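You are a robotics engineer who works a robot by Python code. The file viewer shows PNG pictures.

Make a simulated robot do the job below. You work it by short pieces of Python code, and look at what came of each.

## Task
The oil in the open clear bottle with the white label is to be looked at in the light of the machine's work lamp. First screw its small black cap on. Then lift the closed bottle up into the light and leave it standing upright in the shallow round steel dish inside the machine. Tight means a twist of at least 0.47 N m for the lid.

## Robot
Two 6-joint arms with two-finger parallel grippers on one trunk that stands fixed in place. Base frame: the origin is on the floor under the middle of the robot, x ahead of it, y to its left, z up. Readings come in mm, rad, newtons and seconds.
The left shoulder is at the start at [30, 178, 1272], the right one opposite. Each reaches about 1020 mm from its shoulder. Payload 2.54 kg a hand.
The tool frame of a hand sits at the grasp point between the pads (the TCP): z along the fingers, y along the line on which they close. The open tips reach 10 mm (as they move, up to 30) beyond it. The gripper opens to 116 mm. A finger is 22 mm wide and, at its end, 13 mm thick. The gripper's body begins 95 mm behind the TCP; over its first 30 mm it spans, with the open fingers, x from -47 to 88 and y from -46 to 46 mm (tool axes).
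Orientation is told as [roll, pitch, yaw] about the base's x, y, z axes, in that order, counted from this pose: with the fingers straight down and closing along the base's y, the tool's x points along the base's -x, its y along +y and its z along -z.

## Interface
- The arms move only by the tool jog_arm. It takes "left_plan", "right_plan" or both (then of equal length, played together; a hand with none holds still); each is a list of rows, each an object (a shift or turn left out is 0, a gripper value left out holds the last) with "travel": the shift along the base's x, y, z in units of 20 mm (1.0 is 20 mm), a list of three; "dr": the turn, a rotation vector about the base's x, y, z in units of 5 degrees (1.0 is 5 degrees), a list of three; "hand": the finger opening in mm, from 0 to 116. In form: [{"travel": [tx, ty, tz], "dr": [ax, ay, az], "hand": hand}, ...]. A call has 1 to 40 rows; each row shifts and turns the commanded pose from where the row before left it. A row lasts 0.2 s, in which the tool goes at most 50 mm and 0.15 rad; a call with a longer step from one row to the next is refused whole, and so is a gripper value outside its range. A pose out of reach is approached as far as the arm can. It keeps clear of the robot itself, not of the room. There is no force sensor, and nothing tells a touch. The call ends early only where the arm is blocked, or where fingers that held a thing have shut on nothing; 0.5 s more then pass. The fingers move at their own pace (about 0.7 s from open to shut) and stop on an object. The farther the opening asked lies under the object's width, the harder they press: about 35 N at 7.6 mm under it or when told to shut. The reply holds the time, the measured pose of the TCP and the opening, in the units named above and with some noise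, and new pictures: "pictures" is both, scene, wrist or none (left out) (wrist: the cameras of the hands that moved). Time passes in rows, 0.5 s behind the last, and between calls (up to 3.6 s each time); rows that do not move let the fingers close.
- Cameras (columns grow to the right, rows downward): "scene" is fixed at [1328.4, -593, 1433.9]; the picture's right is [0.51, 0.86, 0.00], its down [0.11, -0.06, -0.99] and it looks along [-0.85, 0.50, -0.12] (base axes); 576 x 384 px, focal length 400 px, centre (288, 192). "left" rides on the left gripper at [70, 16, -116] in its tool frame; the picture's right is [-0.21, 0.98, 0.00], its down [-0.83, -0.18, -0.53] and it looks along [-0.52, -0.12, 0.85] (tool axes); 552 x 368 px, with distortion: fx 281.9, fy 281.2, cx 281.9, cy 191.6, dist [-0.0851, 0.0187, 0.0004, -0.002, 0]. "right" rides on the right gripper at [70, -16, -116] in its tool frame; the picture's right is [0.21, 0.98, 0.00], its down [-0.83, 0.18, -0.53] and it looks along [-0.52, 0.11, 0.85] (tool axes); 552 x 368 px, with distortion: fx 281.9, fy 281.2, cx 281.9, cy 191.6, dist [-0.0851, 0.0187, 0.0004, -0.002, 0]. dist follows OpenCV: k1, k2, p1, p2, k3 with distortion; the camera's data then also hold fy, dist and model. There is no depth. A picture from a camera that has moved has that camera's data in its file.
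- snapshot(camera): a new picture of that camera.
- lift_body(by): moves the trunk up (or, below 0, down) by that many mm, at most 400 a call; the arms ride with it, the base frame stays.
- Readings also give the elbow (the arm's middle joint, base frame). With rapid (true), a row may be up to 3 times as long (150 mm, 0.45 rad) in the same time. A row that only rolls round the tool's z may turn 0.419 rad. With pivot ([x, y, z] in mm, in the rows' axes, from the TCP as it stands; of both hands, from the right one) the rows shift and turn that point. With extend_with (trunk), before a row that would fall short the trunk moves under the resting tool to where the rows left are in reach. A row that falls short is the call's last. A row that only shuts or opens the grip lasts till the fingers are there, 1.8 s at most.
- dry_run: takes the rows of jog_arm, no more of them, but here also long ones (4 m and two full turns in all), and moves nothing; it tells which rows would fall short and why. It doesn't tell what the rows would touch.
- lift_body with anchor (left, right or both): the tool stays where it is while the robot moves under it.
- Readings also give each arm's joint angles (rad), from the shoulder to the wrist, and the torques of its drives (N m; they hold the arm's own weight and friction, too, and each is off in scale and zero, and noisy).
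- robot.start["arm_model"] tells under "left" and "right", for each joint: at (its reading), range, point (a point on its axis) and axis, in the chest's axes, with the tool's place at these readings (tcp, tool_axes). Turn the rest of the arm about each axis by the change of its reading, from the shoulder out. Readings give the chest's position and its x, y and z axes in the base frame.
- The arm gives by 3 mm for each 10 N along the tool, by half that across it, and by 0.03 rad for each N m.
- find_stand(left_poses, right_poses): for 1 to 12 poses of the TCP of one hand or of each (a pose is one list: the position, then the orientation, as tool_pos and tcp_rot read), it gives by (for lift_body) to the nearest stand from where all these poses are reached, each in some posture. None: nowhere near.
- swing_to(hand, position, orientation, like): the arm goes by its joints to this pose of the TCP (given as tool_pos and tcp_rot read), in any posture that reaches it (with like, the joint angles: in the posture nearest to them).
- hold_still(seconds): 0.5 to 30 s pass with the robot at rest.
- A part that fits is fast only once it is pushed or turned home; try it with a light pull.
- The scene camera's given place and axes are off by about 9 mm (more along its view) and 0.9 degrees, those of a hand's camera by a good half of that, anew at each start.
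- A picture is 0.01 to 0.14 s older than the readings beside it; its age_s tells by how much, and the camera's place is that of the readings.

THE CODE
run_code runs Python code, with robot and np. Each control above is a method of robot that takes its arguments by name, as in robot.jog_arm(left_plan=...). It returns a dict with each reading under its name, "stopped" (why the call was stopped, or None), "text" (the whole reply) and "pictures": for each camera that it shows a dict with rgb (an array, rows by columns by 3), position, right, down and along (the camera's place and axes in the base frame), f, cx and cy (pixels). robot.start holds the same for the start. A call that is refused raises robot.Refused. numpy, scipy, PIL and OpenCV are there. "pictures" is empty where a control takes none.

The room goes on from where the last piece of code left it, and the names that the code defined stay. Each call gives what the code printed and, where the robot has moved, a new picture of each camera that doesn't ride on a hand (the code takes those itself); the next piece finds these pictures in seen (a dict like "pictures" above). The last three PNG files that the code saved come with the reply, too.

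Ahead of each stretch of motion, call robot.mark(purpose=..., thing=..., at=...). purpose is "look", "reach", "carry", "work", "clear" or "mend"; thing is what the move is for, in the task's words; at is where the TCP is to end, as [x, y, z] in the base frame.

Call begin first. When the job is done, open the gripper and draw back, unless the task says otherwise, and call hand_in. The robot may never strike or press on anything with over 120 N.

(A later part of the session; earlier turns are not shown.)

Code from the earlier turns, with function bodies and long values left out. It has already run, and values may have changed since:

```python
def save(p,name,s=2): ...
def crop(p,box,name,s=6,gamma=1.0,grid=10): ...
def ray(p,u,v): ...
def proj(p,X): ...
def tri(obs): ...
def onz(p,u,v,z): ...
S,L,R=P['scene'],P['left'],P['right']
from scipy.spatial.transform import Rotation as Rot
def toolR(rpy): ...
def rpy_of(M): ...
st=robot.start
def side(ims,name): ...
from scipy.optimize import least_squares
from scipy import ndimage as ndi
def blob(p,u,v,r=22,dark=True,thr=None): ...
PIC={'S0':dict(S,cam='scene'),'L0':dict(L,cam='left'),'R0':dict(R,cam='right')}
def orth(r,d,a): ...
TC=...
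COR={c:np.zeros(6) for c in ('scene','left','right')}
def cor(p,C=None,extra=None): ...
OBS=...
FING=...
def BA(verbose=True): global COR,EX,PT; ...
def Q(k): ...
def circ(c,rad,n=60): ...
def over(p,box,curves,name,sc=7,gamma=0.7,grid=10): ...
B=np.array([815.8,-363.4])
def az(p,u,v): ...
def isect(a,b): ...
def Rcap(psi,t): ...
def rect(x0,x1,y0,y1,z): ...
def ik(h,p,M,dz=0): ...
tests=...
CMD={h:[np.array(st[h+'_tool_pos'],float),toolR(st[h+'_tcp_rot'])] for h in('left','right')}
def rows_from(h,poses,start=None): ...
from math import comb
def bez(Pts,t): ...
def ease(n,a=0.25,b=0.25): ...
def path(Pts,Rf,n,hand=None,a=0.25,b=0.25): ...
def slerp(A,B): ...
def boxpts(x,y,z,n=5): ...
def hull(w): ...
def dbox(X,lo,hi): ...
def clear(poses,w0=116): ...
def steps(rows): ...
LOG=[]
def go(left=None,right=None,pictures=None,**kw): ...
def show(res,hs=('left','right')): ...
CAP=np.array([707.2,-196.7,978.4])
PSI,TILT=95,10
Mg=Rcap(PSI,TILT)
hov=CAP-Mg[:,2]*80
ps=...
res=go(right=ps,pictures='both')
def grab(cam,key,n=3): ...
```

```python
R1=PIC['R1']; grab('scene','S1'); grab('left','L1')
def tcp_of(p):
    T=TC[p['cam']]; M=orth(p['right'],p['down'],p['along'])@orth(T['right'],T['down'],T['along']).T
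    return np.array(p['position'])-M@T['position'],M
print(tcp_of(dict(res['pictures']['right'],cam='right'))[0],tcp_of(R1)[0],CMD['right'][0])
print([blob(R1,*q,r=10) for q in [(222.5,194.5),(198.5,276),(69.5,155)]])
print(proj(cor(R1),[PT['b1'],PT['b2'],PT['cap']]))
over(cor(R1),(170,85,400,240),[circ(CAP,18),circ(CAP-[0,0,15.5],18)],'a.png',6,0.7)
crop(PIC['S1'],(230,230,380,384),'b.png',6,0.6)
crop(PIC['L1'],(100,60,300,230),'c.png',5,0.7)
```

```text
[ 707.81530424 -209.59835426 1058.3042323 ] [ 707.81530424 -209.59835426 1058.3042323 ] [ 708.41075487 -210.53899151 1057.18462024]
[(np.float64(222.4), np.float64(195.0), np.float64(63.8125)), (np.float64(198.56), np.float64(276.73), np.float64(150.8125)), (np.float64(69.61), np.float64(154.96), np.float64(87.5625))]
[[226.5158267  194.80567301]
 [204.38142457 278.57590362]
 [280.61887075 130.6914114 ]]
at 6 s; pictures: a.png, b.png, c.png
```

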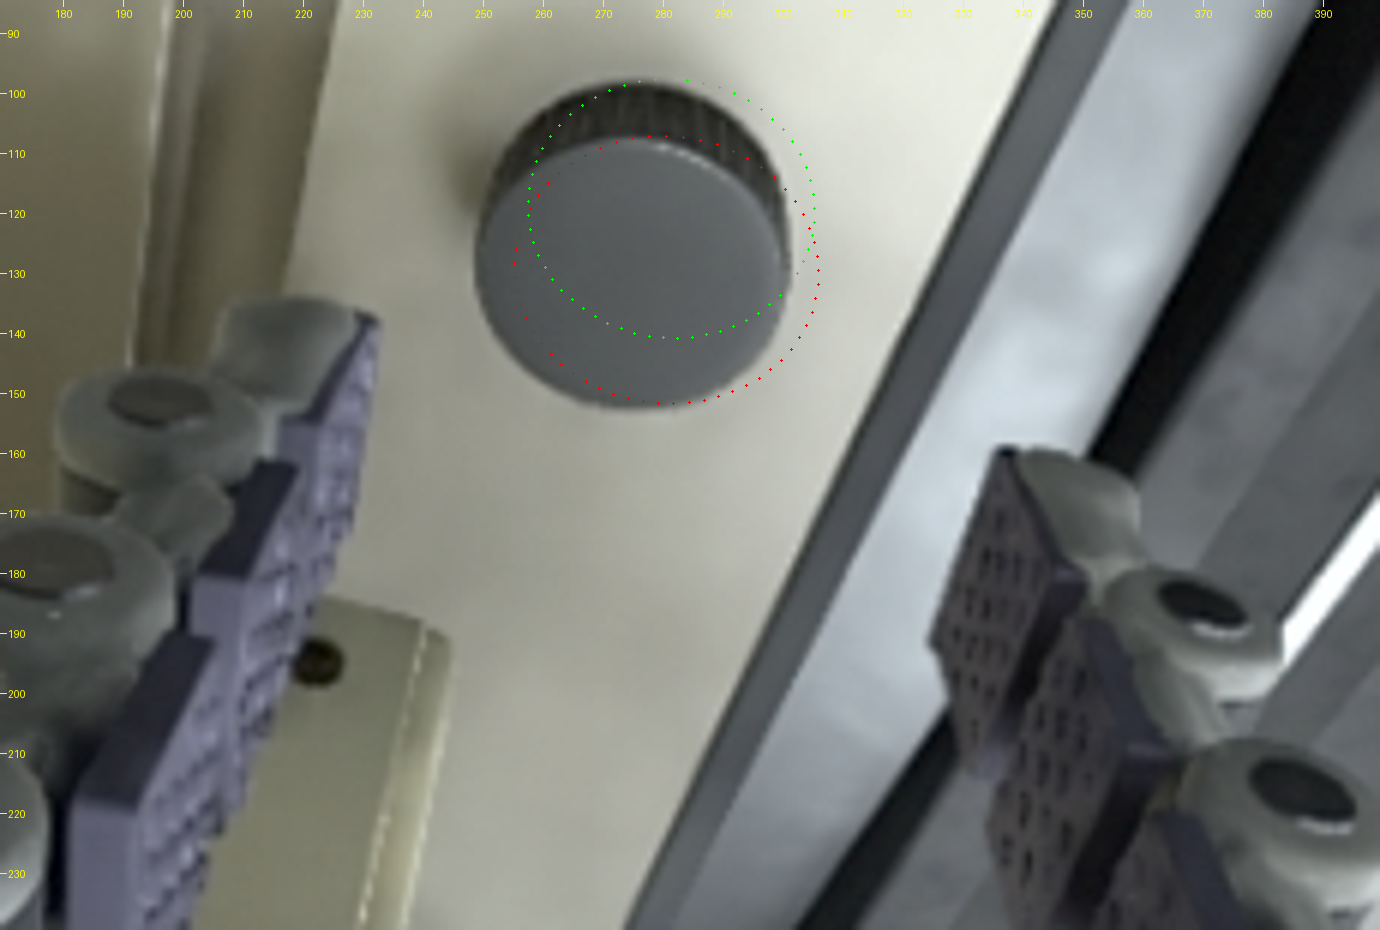

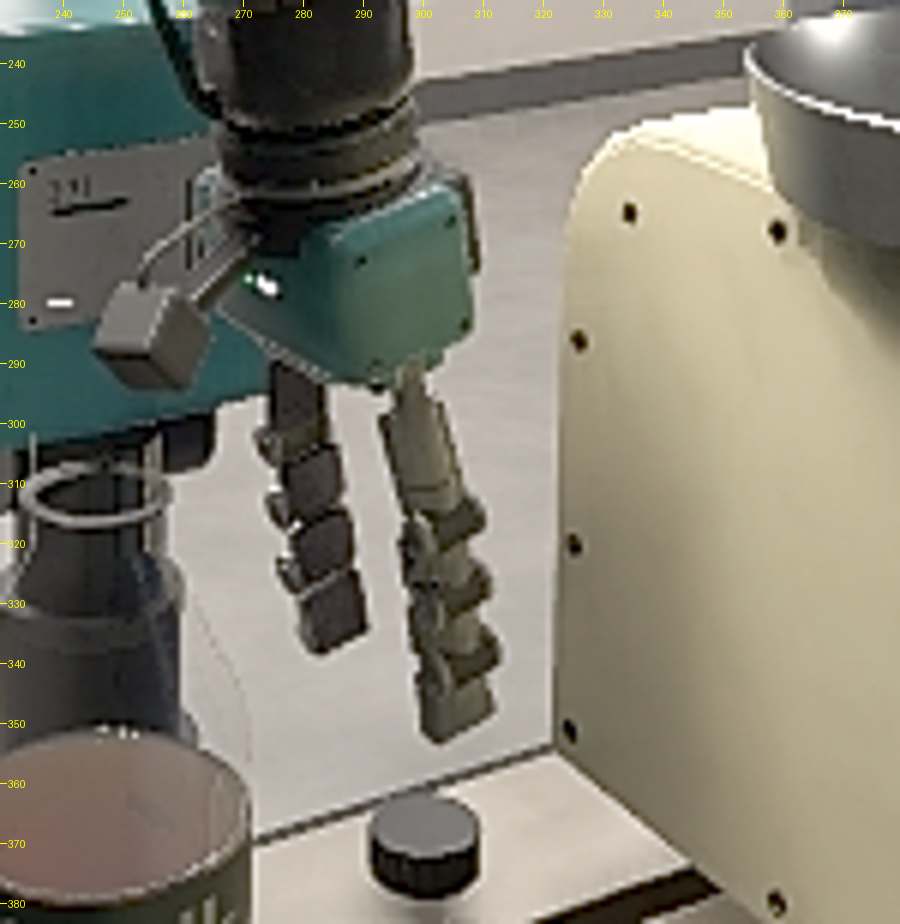

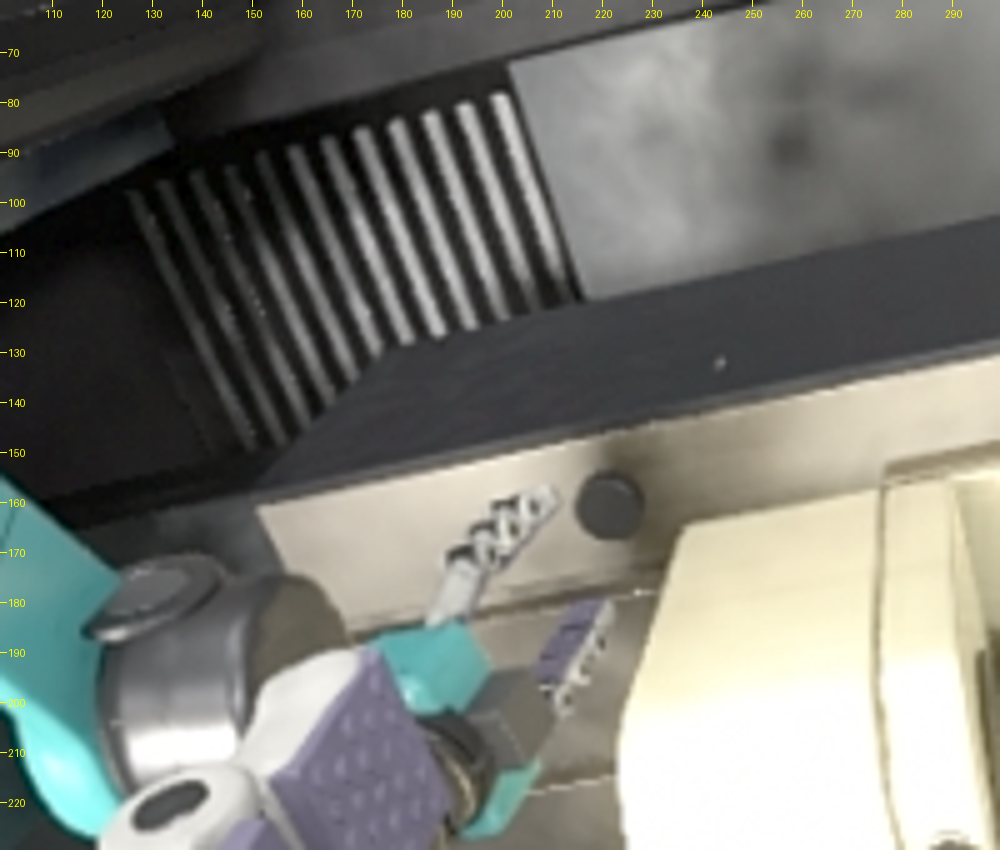

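```python
print(res['text'])
p2=grab('right','R1b',2); print(tcp_of(p2)[0],[blob(p2,*q,r=10) for q in [(222.5,194.5),(198.5,276),(69.5,155)]])
print([blob(res['pictures']['right'],*q,r=10) for q in [(222.5,194.5),(198.5,276),(69.5,155)]])
print(Rot.from_matrix(tcp_of(p2)[1]@CMD['right'][1].T).as_rotvec())
print(tcp_of(PIC['L1'])[0],tcp_of(PIC['L0'])[0],tcp_of(PIC['R0'])[0])
del PIC['R1b']
def onx(h,u,v,x):
    o,d=ray(cor(TC[h]),u,v); return (o+d*(x-o[0])/d[0]).round(1)
print('tips',onx('right',232.5,137,10.8),onx('right',335.5,159.5,10.8),onx('right',324,191.5,-10.8))
print('d1',onx('right',195.8,151,12.1),onx('right',370,185.7,12.1),'d2',onx('right',176.5,178.3,12),onx('right',386.5,217,12))
print('d3',onx('right',150.5,217.5,12),onx('right',410,260.5,12),'open',onx('right',519.5,319,12),onx('left',521,244,12),onx('left',70.5,307,12))
```

```text
time_s: 6.0
left_tool_pos: [490.0, 26.4, 1552.6]
left_tcp_rot: [0.0, 0.0, -0.001]
left_gripper_width: 116.1
left_joint angles: [-0.323, 0.346, 0.0, 0.923, -0.002, 1.569, 0.323]
left_joint torques: [1.8, -19.11, -0.12, -14.22, 0.18, -0.09, -0.27]
left_elbow: [144.7, 142.0, 1602.9]
right_tool_pos: [706.0, -211.0, 1060.2]
right_tcp_rot: [0.003, -0.177, 1.657]
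right_gripper_width: 55.7
right_joint angles: [0.11, 0.993, 0.0, 2.084, 0.173, 1.604, -1.763]
right_joint torques: [-1.48, -42.83, 0.17, -16.03, 0.25, 0.0, 0.2]
right_elbow: [323.9, -208.1, 1466.1]
right joints allow a turn about the tool's z of: [4.712, -1.222]
trunk travel left (down, up): [-320.0, 220.0]
chest position: [4.4, -0.5, 1271.7]
chest axes: [[1.0, 0.0, -0.0034], [0.0, 1.0, 0.0006], [0.0034, -0.0006, 1.0]]
[ 707.81530424 -209.59835426 1058.3042323 ] [(np.float64(222.41), np.float64(194.98), np.float64(63.5)), (np.float64(198.56), np.float64(276.71), np.float64(150.5625)), (np.float64(69.59), np.float64(154.94), np.float64(87.6875))]
[(np.float64(222.41), np.float64(195.02), np.float64(63.75)), (np.float64(198.56), np.float64(276.72), np.float64(150.5625)), (np.float64(69.59), np.float64(154.94), np.float64(87.75))]
[ 0.00021086  0.00279949 -0.00239384]
[ 490.49493772   26.510856   1553.00885779] [ 490.61175165   26.14056214 1552.88841581] [ 331.91106909 -341.96734074 1501.95083263]
tips [ 10.8 -28.5  29.4] [10.8 28.  27.5] [-10.8  28.2  28.3]
d1 [ 12.1 -40.9   2.7] [12.1 40.6  2.3] d2 [ 12.  -41.6 -21.8] [ 12.   41.  -21.8]
d3 [ 12.  -42.  -45.5] [ 12.   41.8 -45.6] open [ 12.   71.9 -64.5] [ 12.   72.1 -64.4] [ 12.  -71.7 -64.5]
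at 6 s; pictures: none, as the robot has not moved
```

```python
res=robot.hold_still(seconds=0.5); show(res,['right'])
R1=grab('right','R1'); print(tcp_of(R1)[0])
bb=[blob(R1,*q,r=10) for q in [(222.5,194.5),(198.5,276),(69.5,155)]]; print(bb)
```

```text
t 6.5 stopped None chest [4.5, -0.5, 1271.7]
right [706.1, -211.0, 1060.1] err [-2.3 -0.5  2.9] roterr [ 0.0022  0.0032 -0.0005] w 55.7 
  q [0.11, 0.993, 0.0, 2.084, 0.173, 1.604, -1.763] tau [-1.19, -42.25, 0.11, -16.18, 0.28, 0.03, 0.19]
[ 707.94891106 -209.58829995 1058.22799307]
[(np.float64(222.48), np.float64(195.16), np.float64(63.25)), (np.float64(198.77), np.float64(276.89), np.float64(150.9375)), (np.float64(69.59), np.float64(154.99), np.float64(88.75))]
at 7 s; pictures: scene
```

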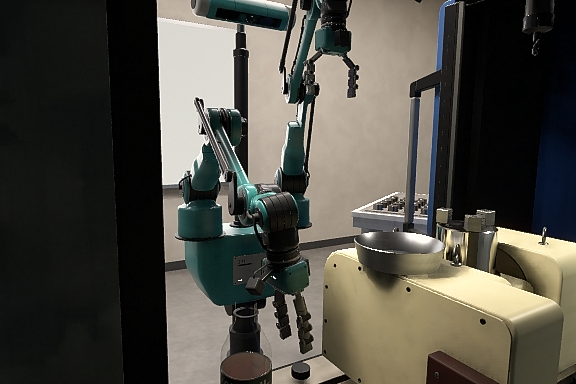

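```python
TK=[('S0',(350.7,97),'L0',[0,58,10],0.8),('S0',(196.7,113.5),'R0',[0,58,10],1.0),
    ('S0',(282.5,338.4),'R1',[10.8,28,28.7],0.5),('S0',(290.7,334.5),'R1',[-10.8,28,28.7],0.5)]
for k in('S1','L1'): globals()[k]=PIC.pop(k)
def BA(verbose=True,only=None):
    global COR,PT,EX
    names=[n for n in OBS if len(OBS[n])>1]; pn=[k for k in PIC if PIC[k]['cam']!='scene']
    x0=np.concatenate([COR['scene'],COR['left'],COR['right']]+[np.zeros(6*len(pn))]+[tri([(cor(PIC[k]),*uv) for k,uv in OBS[n].items()])[0] for n in names]+[np.array(FING[n][0],float) for n in FING])
    def unpack(x):
        C={'scene':x[:6],'left':x[6:12],'right':x[12:18]}
        ex={k:x[18+6*i:24+6*i] for i,k in enumerate(pn)}
        pts=x[18+6*len(pn):].reshape(-1,3)
        return C,ex,dict(zip(names,pts)),dict(zip(FING,pts[len(names):]))
    def f(x,rep=False):
        C,ex,pts,fp=unpack(x); r=[]
        r+=list(C['scene']/np.array([6,6,10,.011,.011,.011]))
        for h in('left','right'): r+=list(C[h]/np.array([3.5,3.5,5,.006,.006,.006]))
        for k in ex: r+=list(ex[k]/np.array([1,1,1,.002,.002,.002]))
        Qs={k:cor(PIC[k],C,ex.get(k)) for k in PIC}
        for k in PIC:
            ns=[n for n in names if k in OBS[n]]
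            if not ns: continue
            e=proj(Qs[k],[pts[n] for n in ns])-np.array([OBS[n][k] for n in ns]); r+=list(e.ravel()/0.4)
            if rep:
                for n,ee in zip(ns,e):
                    if np.linalg.norm(ee)>0.9: print(' res',n,k,ee.round(1))
        T={h:cor(TC[h],C) for h in TC}
        for k,uv,hk,X,sg in TK:
            t_,M_=tool_from(Qs[hk],T[PIC[hk]['cam']])
            e=proj(Qs[k],t_+M_@np.array(X,float))[0]-uv; r+=list(e/sg)
            if rep: print(' known',k,hk,e.round(1))
        for n,(X0,uv,sg) in FING.items():
            X=fp[n]; r+=list((X-X0)/sg)
            e=np.concatenate([proj(T[h],[X,X*[1,-1,1]]) for h in('left','right')])-np.array(uv)
            r+=list(e.ravel()/(0.7 if sg<2 else 0.3))
        return np.array(r)
    s_=least_squares(f,x0,loss='soft_l1',f_scale=2,x_scale='jac')
    COR,EX,PT,fp=unpack(s_.x); f(s_.x,verbose)
    sd=np.sqrt(np.diag(np.linalg.pinv(s_.jac.T@s_.jac)))
    if verbose:
        for i,c in enumerate(COR): print(c,COR[c][:3].round(1),np.degrees(COR[c][3:]).round(2),'sd',sd[6*i:6*i+3].round(1),np.degrees(sd[6*i+3:6*i+6]).round(2))
        for k in EX: print(k,EX[k][:3].round(1),np.degrees(EX[k][3:]).round(2))
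        o=18+6*len(pn)
        for i,n in enumerate(PT):
            if only is None or n in only: print(n,PT[n].round(1),sd[o+3*i:o+3*i+3].round(1))
def tool_from(q,T=None):
    T=T or cor(TC[q['cam']]); M=orth(q['right'],q['down'],q['along'])@orth(T['right'],T['down'],T['along']).T
    return q['position']-M@T['position'],M
def edgepts(p,uv,rng=3,sign=0):
    g=np.asarray(p['rgb']).astype(float).mean(2); c=uv.mean(0); out=[]
    for i in range(1,len(uv)-1):
        t_=uv[i+1]-uv[i-1]; n=np.array([t_[1],-t_[0]]); n/=np.linalg.norm(n)
        if n@(uv[i]-c)<0: n=-n
        ss=np.arange(-rng,rng+.01,0.1); X=uv[i]+ss[:,None]*n
        v=np.gradient(ndi.map_coordinates(g,[X[:,1],X[:,0]],order=3)); v=ndi.gaussian_filter1d(v,4); v=v*sign if sign else abs(v)
        out.append([*X[v.argmax()],v.max()*10])
    return np.array(out)
q=cor(R1); c0=onz(q,275,131,978.4)
E=edgepts(R1,proj(q,circ(c0,18.2)),2.5,1); W=np.array([ray(q,*e[:2])[0]+ray(q,*e[:2])[1]*(978.4-q['position'][2])/ray(q,*e[:2])[1][2] for e in E])
ft=least_squares(lambda x:np.linalg.norm(W[:,:2]-x[:2],axis=1)-x[2],[*c0[:2],18],loss='soft_l1',f_scale=0.2); print(ft.x,ft.fun.std())
OBS['cap']['R1']=tuple(proj(q,[*ft.x[:2],978.4])[0]); print(OBS['cap'])
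OBS['b1']['R1']=bb[0][:2];OBS['b2']['R1']=bb[1][:2];OBS['b8']={'S0':(359.03,380.05),'R1':bb[2][:2]}
BA()
r1=Q('R1'); t1,M1=tool_from(r1); print('tcp',t1,'cap in tool',M1.T@(PT['cap']-t1))
CAP=PT['cap']
side([over(r1,(235,85,320,165),[circ(CAP,18.2),circ(CAP-[0,0,15.5],18.2)],'a.png',8,0.7),over(Q('S0'),(280,350,320,384),[circ(CAP,18.2),circ(CAP-[0,0,15.5],18.2)],'a.png',16,0.7)],'a.png')
```

```text
[ 711.0202149  -194.73976034   18.50989112] 0.9441748326473673
{'S0': (300, 367.2), 'L0': (221.3, 161), 'R0': (303.5, 212.5), 'R1': (np.float64(274.78585781656125), np.float64(131.63400733800972))}
 known S0 L0 [-1.  -0.4]
 known S0 R0 [-1.5  0. ]
 known S0 R1 [-0.   0.5]
 known S0 R1 [ 0.4 -0.2]
scene [  7.    6.1 -14. ] [-0.48 -0.47 -0.76] sd [3.2 3.7 2.7] [0.22 0.21 0.16]
left [-0.6 -4.2 -7.8] [ 0.11 -0.08 -0.48] sd [0.5 0.7 1.4] [0.17 0.17 0.05]
right [ 0.4 -2.5  4.7] [-0.05  0.11 -0.09] sd [0.5 0.7 1.3] [0.16 0.16 0.05]
L0 [ 0.3  0.2 -0.2] [-0.01  0.01 -0.01]
R0 [ 0.3 -0.   0.5] [-0.01  0.03  0.04]
R1 [ 0.7 -0.2 -0.6] [ 0.02  0.03 -0.02]
cap [ 710.1 -193.9  975.9] [1.1 1.2 1.6]
b1 [ 735.  -153.3 1011. ] [1.1 1.3 1.5]
b2 [ 735.6 -153.6 1076.7] [1.1 1.3 1.3]
b3 [ 735.5 -153.3 1146.4] [1.4 1.2 1.4]
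b4 [ 760.8 -153.4 1196.5] [1.4 1.2 1.4]
b5 [ 831.7 -153.7 1211.5] [1.5 1.3 1.5]
b7 [1062.1 -153.  1211.2] [1.9 1.7 1.9]
h1 [ 775.6   36.  1166.6] [2.  1.5 2.2]
h2 [ 751.8   86.  1106.4] [2.1 1.7 2.6]
w1 [ 663.4 -124.   912.2] [2.1 1.6 3.7]
w2 [661.6 349.7 914.5] [2.4 3.3 4.4]
w3 [661.4 583.5 909. ] [2.8 5.4 5.4]
tc [ 672.3 -396.1  961.4] [2.3 1.7 3.7]
j1 [ 806.5   87.2 1293.5] [1.4 1.3 1.4]
j2 [ 859.   146.  1294.1] [1.5 1.5 1.5]
j3 [ 886.3   71.8 1293.7] [1.7 1.5 1.6]
e3 [ 918.6  251.8 1245.5] [1.7 1.9 1.7]
e2 [ 920.2  -20.4 1244.4] [1.7 1.6 1.6]
ring [ 818.9 -361.9 1171.4] [1.8 1.3 1.6]
redscrew [1021.5 -179.9 1127.1] [1.8 1.6 1.8]
redcorner [1004.1 -177.  1145.5] [1.8 1.6 1.8]
b8 [ 841.  -153.6 1008.9] [1.4 1.3 1.5]
tcp [ 707.40592496 -210.36483658 1058.52412438] cap in tool [-1.52244912 -4.31135652 84.19787754]
at 7 s; pictures: a.png
```

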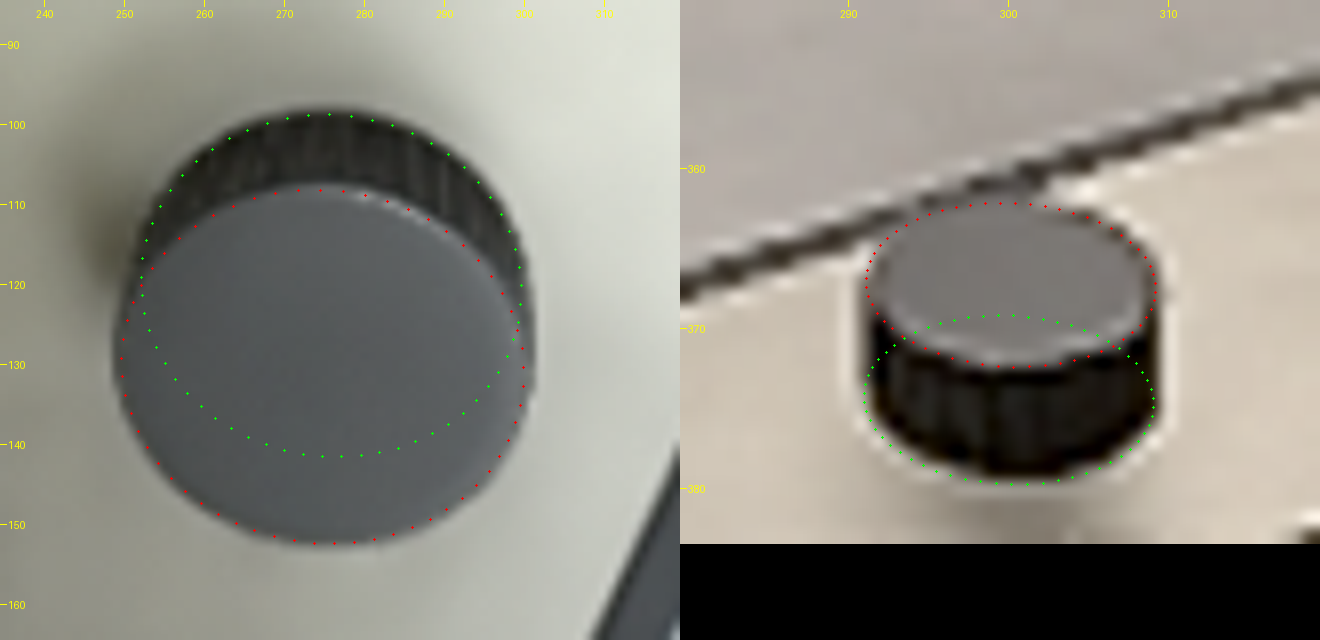

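```python
d=M1@(M1.T@(CAP-t1)-np.array([-1,0,18.5])); p0=CMD['right'][0]; print(d)
ps=path([p0,p0+d*[1,0.5,0.5],p0+d],lambda u:Mg,6,a=0.3,b=0.6)
robot.mark(purpose='reach',thing='small black cap',at=[float(v) for v in p0+d])
res=go(right=ps); show(res,['right'])
R2=grab('right','R2'); S2=grab('scene','S2'); PIC.pop('S2')
r2=cor(R2); t2,M2=tool_from(r2); print(t2,M2.T@(CAP-t2))
tips=np.concatenate([t2+np.linspace([-10.8,y,28.7],[10.8,y,28.7],12)@M2.T for y in(28,-28)])
side([over(r2,(200,110,370,240),[circ(CAP,18.7),circ(CAP-[0,0,15.5],18.7),tips],'a.png',5,0.7),over(cor(S2),(275,340,330,384),[circ(CAP,18.7),circ(CAP-[0,0,15.5],18.7),tips],'a.png',13,0.7)],'a.png')
```

```text
[  3.06359117  12.25101645 -64.61887391]
t 8.2 stopped None chest [4.2, -0.5, 1271.8]
right [709.1, -197.8, 995.4] err [-2.4  0.5  2.8] roterr [ 0.0024  0.0012 -0.0009] w 55.7 
  q [0.091, 1.11, 0.0, 2.19, 0.173, 1.599, -1.745] tau [-2.2, -41.54, 0.25, -14.4, 0.4, 0.1, 0.21]
[ 709.59420363 -197.94274005  994.30312314] [-0.70086139 -0.79964618 18.84855463]
at 8 s; pictures: scene, a.png
```

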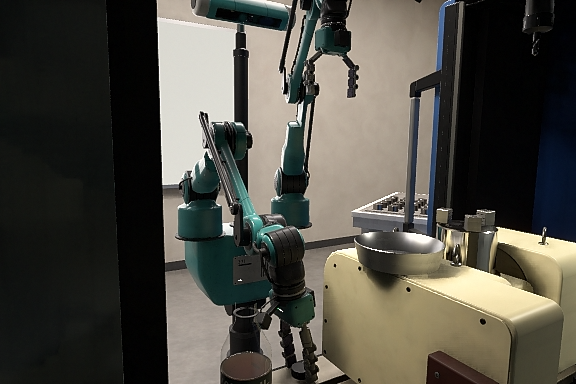

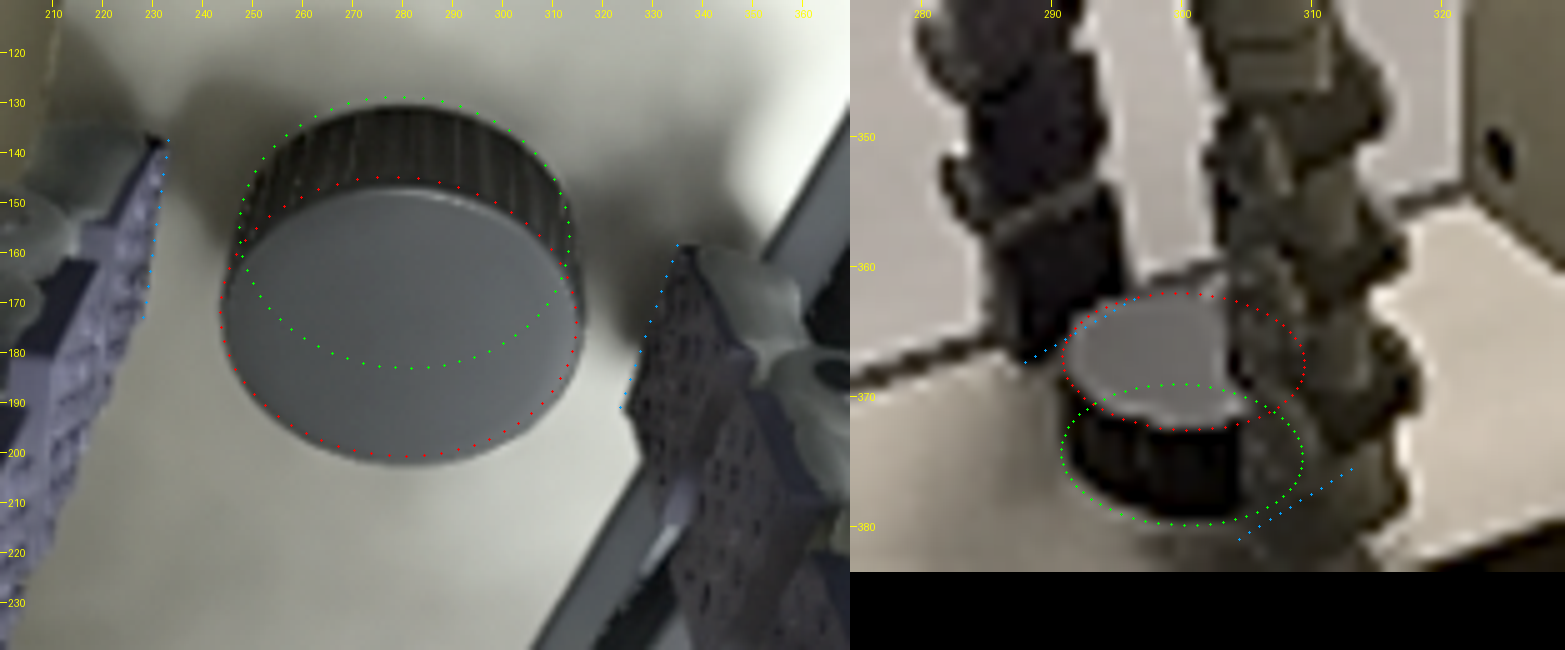

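```python
res=go(right=[(CMD['right'][0],Mg,28)]); show(res,['right'])
R3=grab('right','R3'); PIC.pop('R3'); PIC.pop('R2'); S3=grab('scene','S3'); PIC.pop('S3')
r3=cor(R3)
side([over(r3,(200,110,370,240),[circ(CAP,18.7),circ(CAP-[0,0,15.5],18.7)],'a.png',5,0.7),over(cor(S3),(275,340,330,384),[circ(CAP,18.7),circ(CAP-[0,0,15.5],18.7)],'a.png',13,0.7)],'a.png')
```

```text
t 8.9 stopped None chest [2.7, -0.7, 1270.5]
right [710.4, -197.8, 996.1] err [-1.1  0.5  3.5] roterr [ 0.0004  0.001  -0.0009] w 36.9 
  q [0.091, 1.108, 0.0, 2.189, 0.171, 1.599, -1.744] tau [-1.54, -40.73, 0.13, -12.78, 0.12, -0.03, 0.19]
at 9 s; pictures: scene, a.png
```

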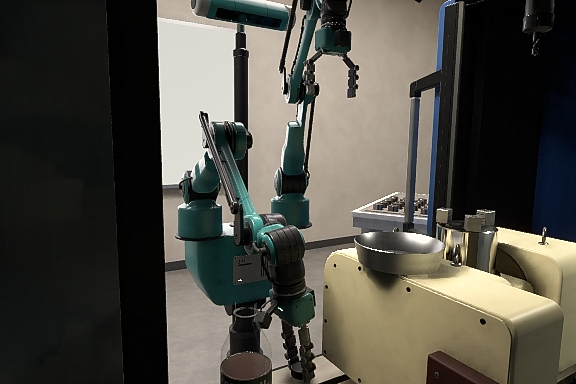

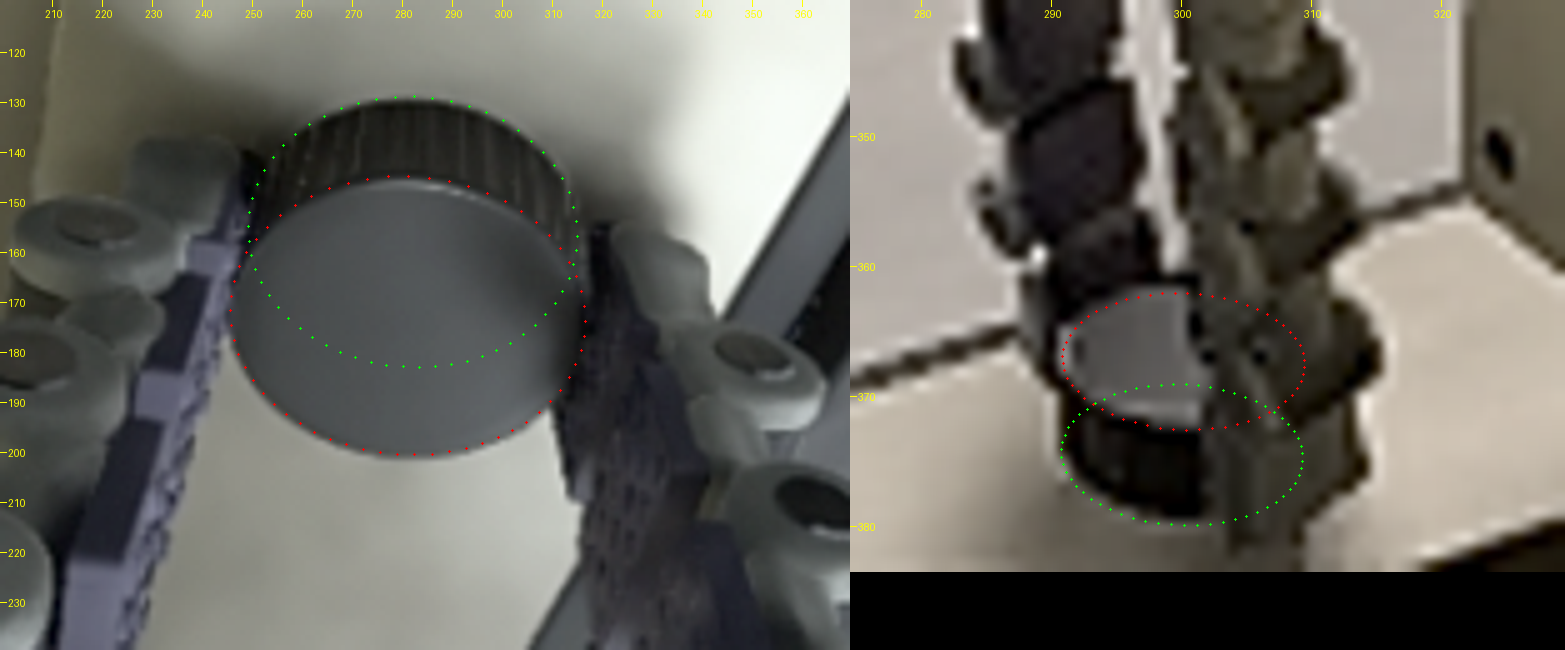

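```python
t3,M3=tool_from(r3); capT=M3.T@(CAP-t3); upT=M3.T@[0,0,1]; print(capT,upT)
B=PT['ring'][:2].copy(); ZT=960.5
AZ=np.degrees(np.arctan2(B[1]-177.7,B[0]-30.6)); Mb=Rcap(AZ,70); print(AZ)
G=np.array([*B,1066])-Mb[:,2]*9
uh=np.array([np.cos(np.radians(AZ)),np.sin(np.radians(AZ)),0])
pre=G-uh*85+[0,0,8]
N=28
pl=path([CMD['left'][0],[505,-50,1330],pre-uh*200+[0,0,25],pre],lambda u:Rcap(AZ*min(1,u/0.75),70*min(1,u/0.85)),N,a=0.2,b=0.2)
p0=CMD['right'][0]; H=np.array([716,-280,1272.])
pr=path([p0,p0-Mg[:,2]*100,[700,-255,1200],H],lambda u:Mg,12,a=0.35,b=0.35); pr+= [pr[-1]]*(N-12)
print(clear(pl),clear(pr[1:],37),steps(rows_from('left',pl)),steps(rows_from('right',pr)))
def armpts(h,p,M):
    q,_=ik(h,p,M); sh=np.array([30.6,177.7 if h=='left' else -178.5,1271]); a=q[0]*(1 if h=='left' else -1); u=np.array([np.cos(a),np.sin(a),0])
    el=sh+353.6*(u*np.sin(q[1])+np.array([0,0,np.cos(q[1])])); w=p-245*M[:,2]
    return np.concatenate([np.linspace(sh,el,10),np.linspace(el,w-100*u,10),np.linspace(w-100*u,w,4),np.linspace(w,p+30*M[:,2],12)])
from scipy.spatial.distance import cdist
print([int(cdist(armpts('left',*a[:2]),armpts('right',*b[:2])).min()) for a,b in zip(pl,pr)])
for a in pl[::3]: print(a[0].round(),ik('left',*a[:2]))
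print(robot.dry_run(left_plan=rows_from('left',pl),right_plan=rows_from('right',pr))['text'])
```

```text
[-0.63928936  0.17856851 19.37784914] [-1.72618620e-01  6.64013567e-04 -9.84988513e-01]
-34.39230417991598
{'door': np.float64(154.3), 'block': np.float64(21.7), 'bottle': np.float64(45.7), 'table': np.float64(63.9), 'dish': np.float64(124.7)} {'door': np.float64(208.9), 'block': np.float64(10.9), 'bottle': np.float64(14.9), 'table': np.float64(17.6), 'dish': np.float64(41.2)} (np.float64(29.9), np.float64(0.073)) (np.float64(37.4), np.float64(0.0))
[285, 280, 269, 256, 244, 235, 232, 228, 223, 218, 212, 209, 205, 206, 191, 175, 162, 152, 145, 143, 145, 147, 149, 148, 146, 144, 142, 142]
[ 490.   25. 1550.] (array([-0.32,  0.34,  0.95, -0.  ,  1.57,  0.32]), 649)
[ 493.   12. 1512.] (array([-0.36,  0.21,  1.13, -0.03,  1.48,  0.31]), 610)
[ 503.  -20. 1436.] (array([-0.43,  0.08,  1.42, -0.08,  1.31,  0.29]), 532)
[ 520.  -58. 1357.] (array([-0.5 ,  0.04,  1.72, -0.12,  1.12,  0.27]), 454)
[ 543. -101. 1282.] (array([-0.54,  0.12,  2.03, -0.14,  0.93,  0.23]), 393)
[ 574. -148. 1212.] (array([-0.57,  0.34,  2.35, -0.11,  0.73,  0.15]), 366)
[ 616. -199. 1151.] (array([-0.57,  0.65,  2.59,  0.02,  0.53, -0.02]), 385)
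[ 670. -253. 1104.] (array([-0.59,  0.95,  2.66,  0.03,  0.35, -0.03]), 448)
[ 722. -295. 1081.] (array([-0.6 ,  1.11,  2.51,  0.  ,  0.35, -0.  ]), 519)
[ 742. -309. 1077.] (array([-0.6 ,  1.16,  2.45, -0.  ,  0.35,  0.  ]), 543)
every row is in reach
at 9 s; pictures: scene
```

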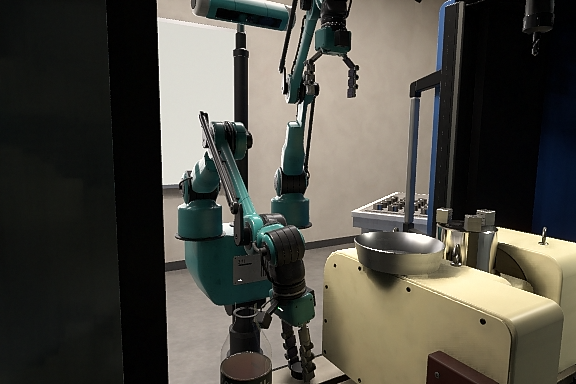

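```python
N=24
pl=path([CMD['left'][0],[495,-60,1330],pre-uh*200+[-12,-12,25],pre],lambda u:Rcap(AZ*min(1,u/0.75),70*min(1,u/0.85)),N,a=0.25,b=0.2)
pr=path([p0,p0-Mg[:,2]*100,[700,-255,1200],H],lambda u:Mg,12,a=0.35,b=0.35); pr+= [pr[-1]]*(N-12)
print(clear(pl),steps(rows_from('left',pl)),[int(cdist(armpts('left',*a[:2]),armpts('right',*b[:2])).min()) for a,b in zip(pl,pr)])
txt=robot.dry_run(left_plan=rows_from('left',pl),right_plan=rows_from('right',pr))['text']; assert 'every row' in txt,txt
robot.mark(purpose='reach',thing='open clear bottle with the white label',at=[float(v) for v in G])
res=go(left=pl,right=pr); show(res)
L4=grab('left','L4');R4=grab('right','R4');S4=grab('scene','S4');PIC.pop('S4')
cs=[circ([*B,1171.4],19),circ([*B,1187],16),circ([*B,1087],38),circ([*B,ZT],38)]
over(cor(L4),(0,0,552,368),cs,'a.png',2,0.7,20);over(cor(R4),(0,0,552,368),cs,'b.png',2,0.7,20);crop(S4,(190,170,400,384),'c.png',5,0.6)
```

```text
{'door': np.float64(147.8), 'block': np.float64(30.4), 'bottle': np.float64(45.7), 'table': np.float64(63.9), 'dish': np.float64(124.7)} (np.float64(36.2), np.float64(0.088)) [285, 279, 266, 251, 237, 226, 219, 213, 207, 201, 195, 196, 194, 175, 160, 150, 145, 145, 149, 150, 148, 145, 142, 142]
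t 14.9 stopped None chest [5.6, -2.7, 1271.3]
left [741.8, -309.9, 1079.0] err [ 0.1 -0.8  1.9] roterr [ 0.0024 -0.0008  0.0018] w 116.1 
  q [-0.604, 1.14, 0.0, 2.456, -0.017, 0.346, 0.014] tau [2.12, -32.44, -0.45, -13.28, 0.27, -1.21, -0.28]
right [715.3, -280.1, 1273.7] err [-0.7 -0.1  1.7] roterr [ 0.0022  0.0032 -0.0005] w 36.9 
  q [0.206, 0.878, 0.0, 1.506, 0.168, 1.618, -1.859] tau [-1.26, -42.53, 0.06, -18.02, 0.25, 0.01, 0.19]
at 15 s; pictures: scene, a.png, b.png, c.png
```

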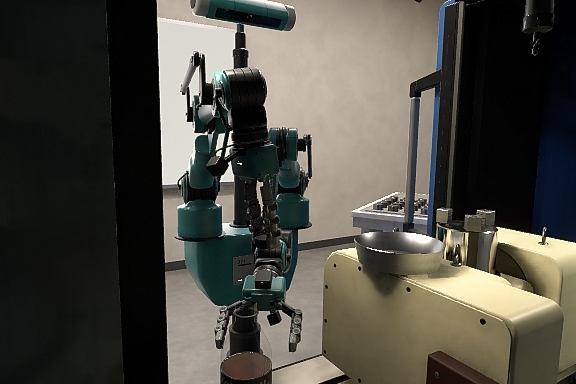

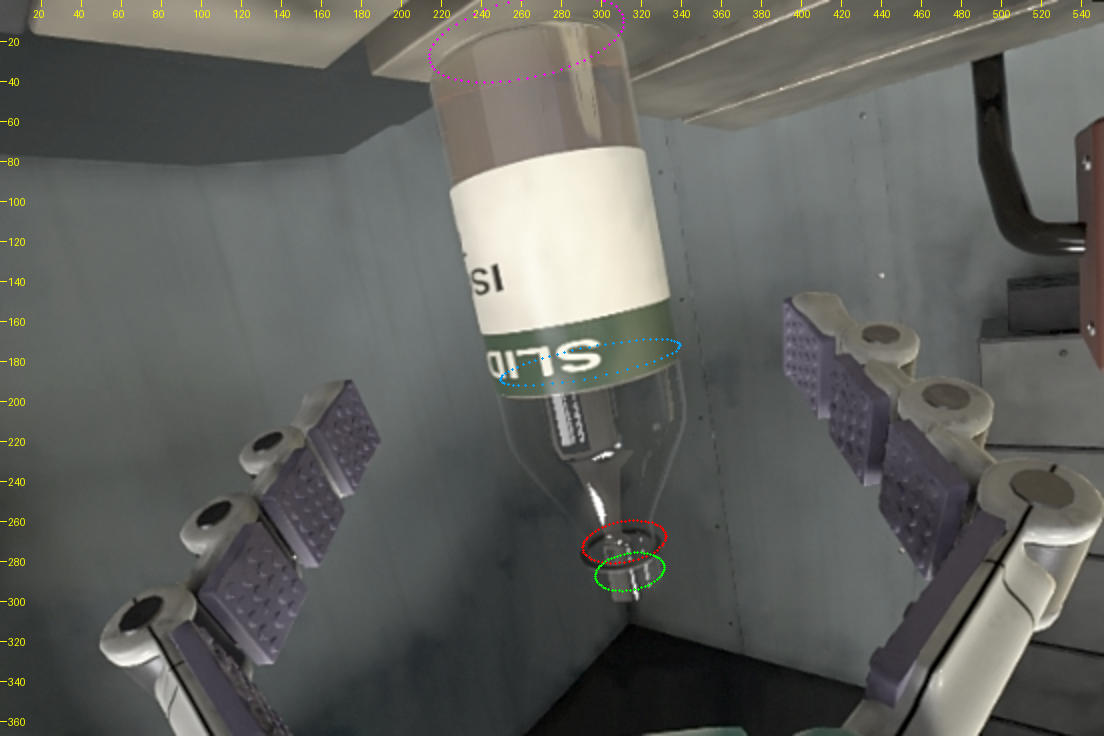

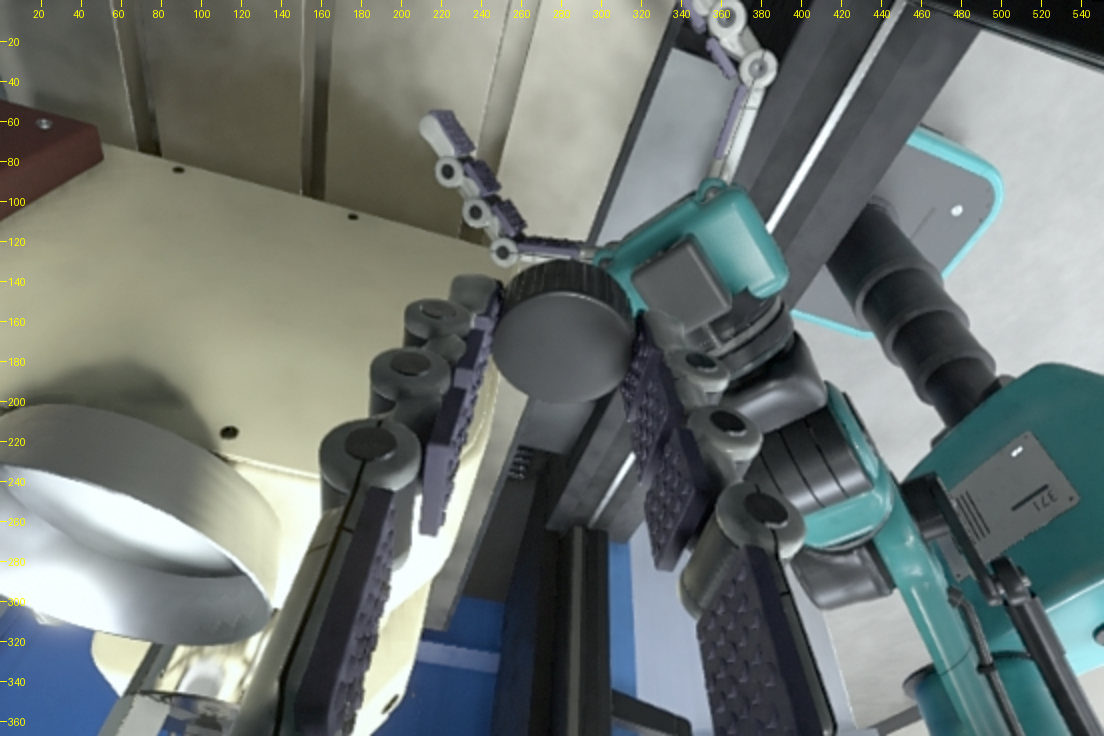

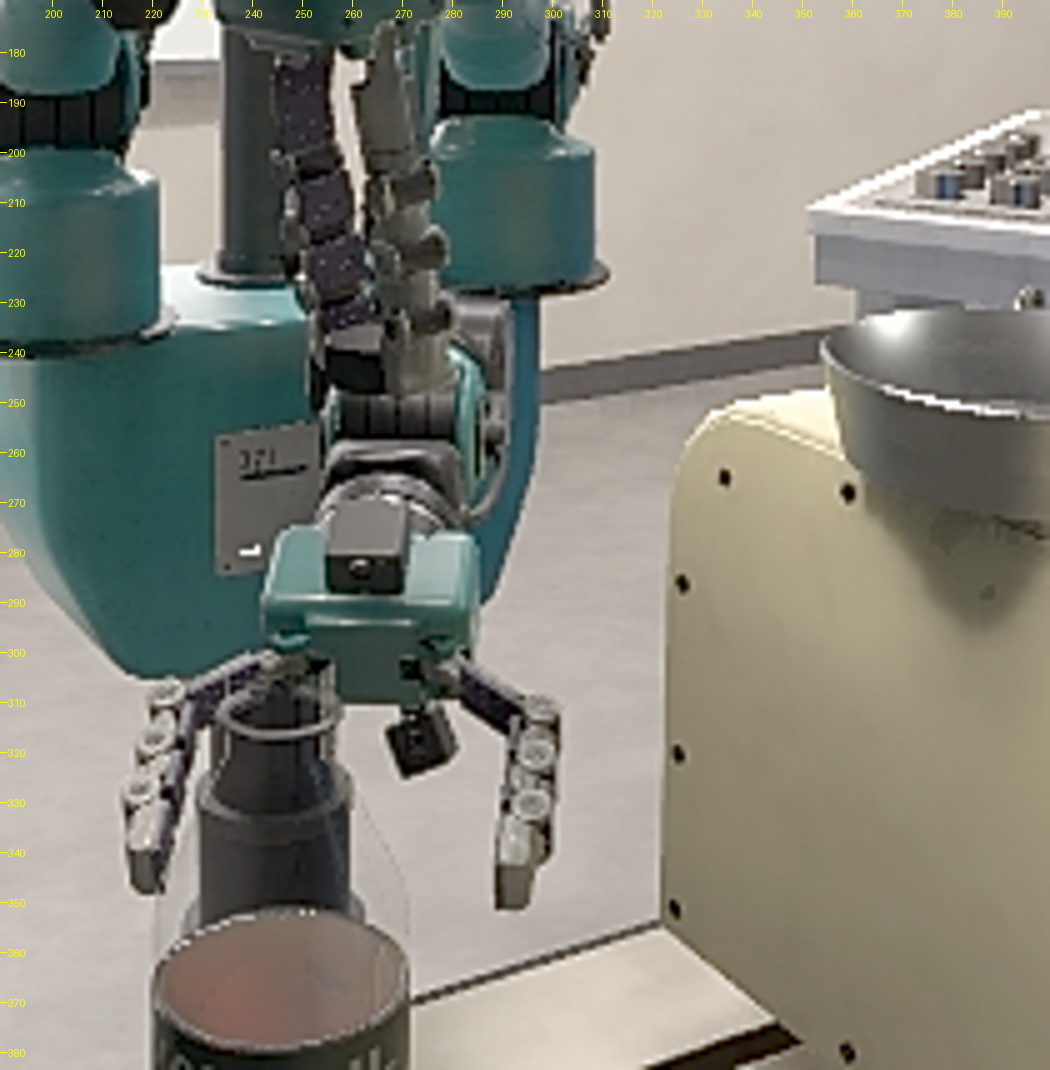

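```python
side([crop(L4,(275,245,350,310),'a.png',11,0.55,5),crop(S,(225,290,265,330),'a.png',17,0.5,5)],'a.png')
crop(R4,(190,0,400,140),'b.png',6,0.9)
print([blob(R4,*q,r=6) for q in [(224,85),(237,105.5),(251,125),(378.5,34),(363,9),(114,215.5),(176,107.5),(89,84.5)]])
print(proj(cor(R4),[PT['b5'],PT['b8'],PT['redscrew']]),proj(cor(L4),[PT['redscrew']]))
side([crop(L4,(510,55,552,190),'c.png',6,0.8),crop(R4,(0,40,60,120),'c.png',8,0.7),crop(L4,(200,0,330,60),'c.png',5,0.8)],'c.png')
```

```text
[(np.float64(223.35), np.float64(85.34), np.float64(41.0625)), (np.float64(237.25), np.float64(105.79), np.float64(39.3125)), (np.float64(251.06), np.float64(125.83), np.float64(40.0)), (np.float64(378.62), np.float64(33.87), np.float64(86.375)), (np.float64(362.89), np.float64(8.28), np.float64(71.1875)), (np.float64(113.98), np.float64(215.88), np.float64(52.0625)), (np.float64(176.03), np.float64(108.01), np.float64(12.75)), (np.float64(88.82), np.float64(84.53), np.float64(14.3125))]
[[112.44885818 214.56101539]
 [175.41400455 107.31424392]
 [-44.14497802  88.46664232]] [[547.60505639 161.60573104]]
at 15 s; pictures: a.png, b.png, c.png
```

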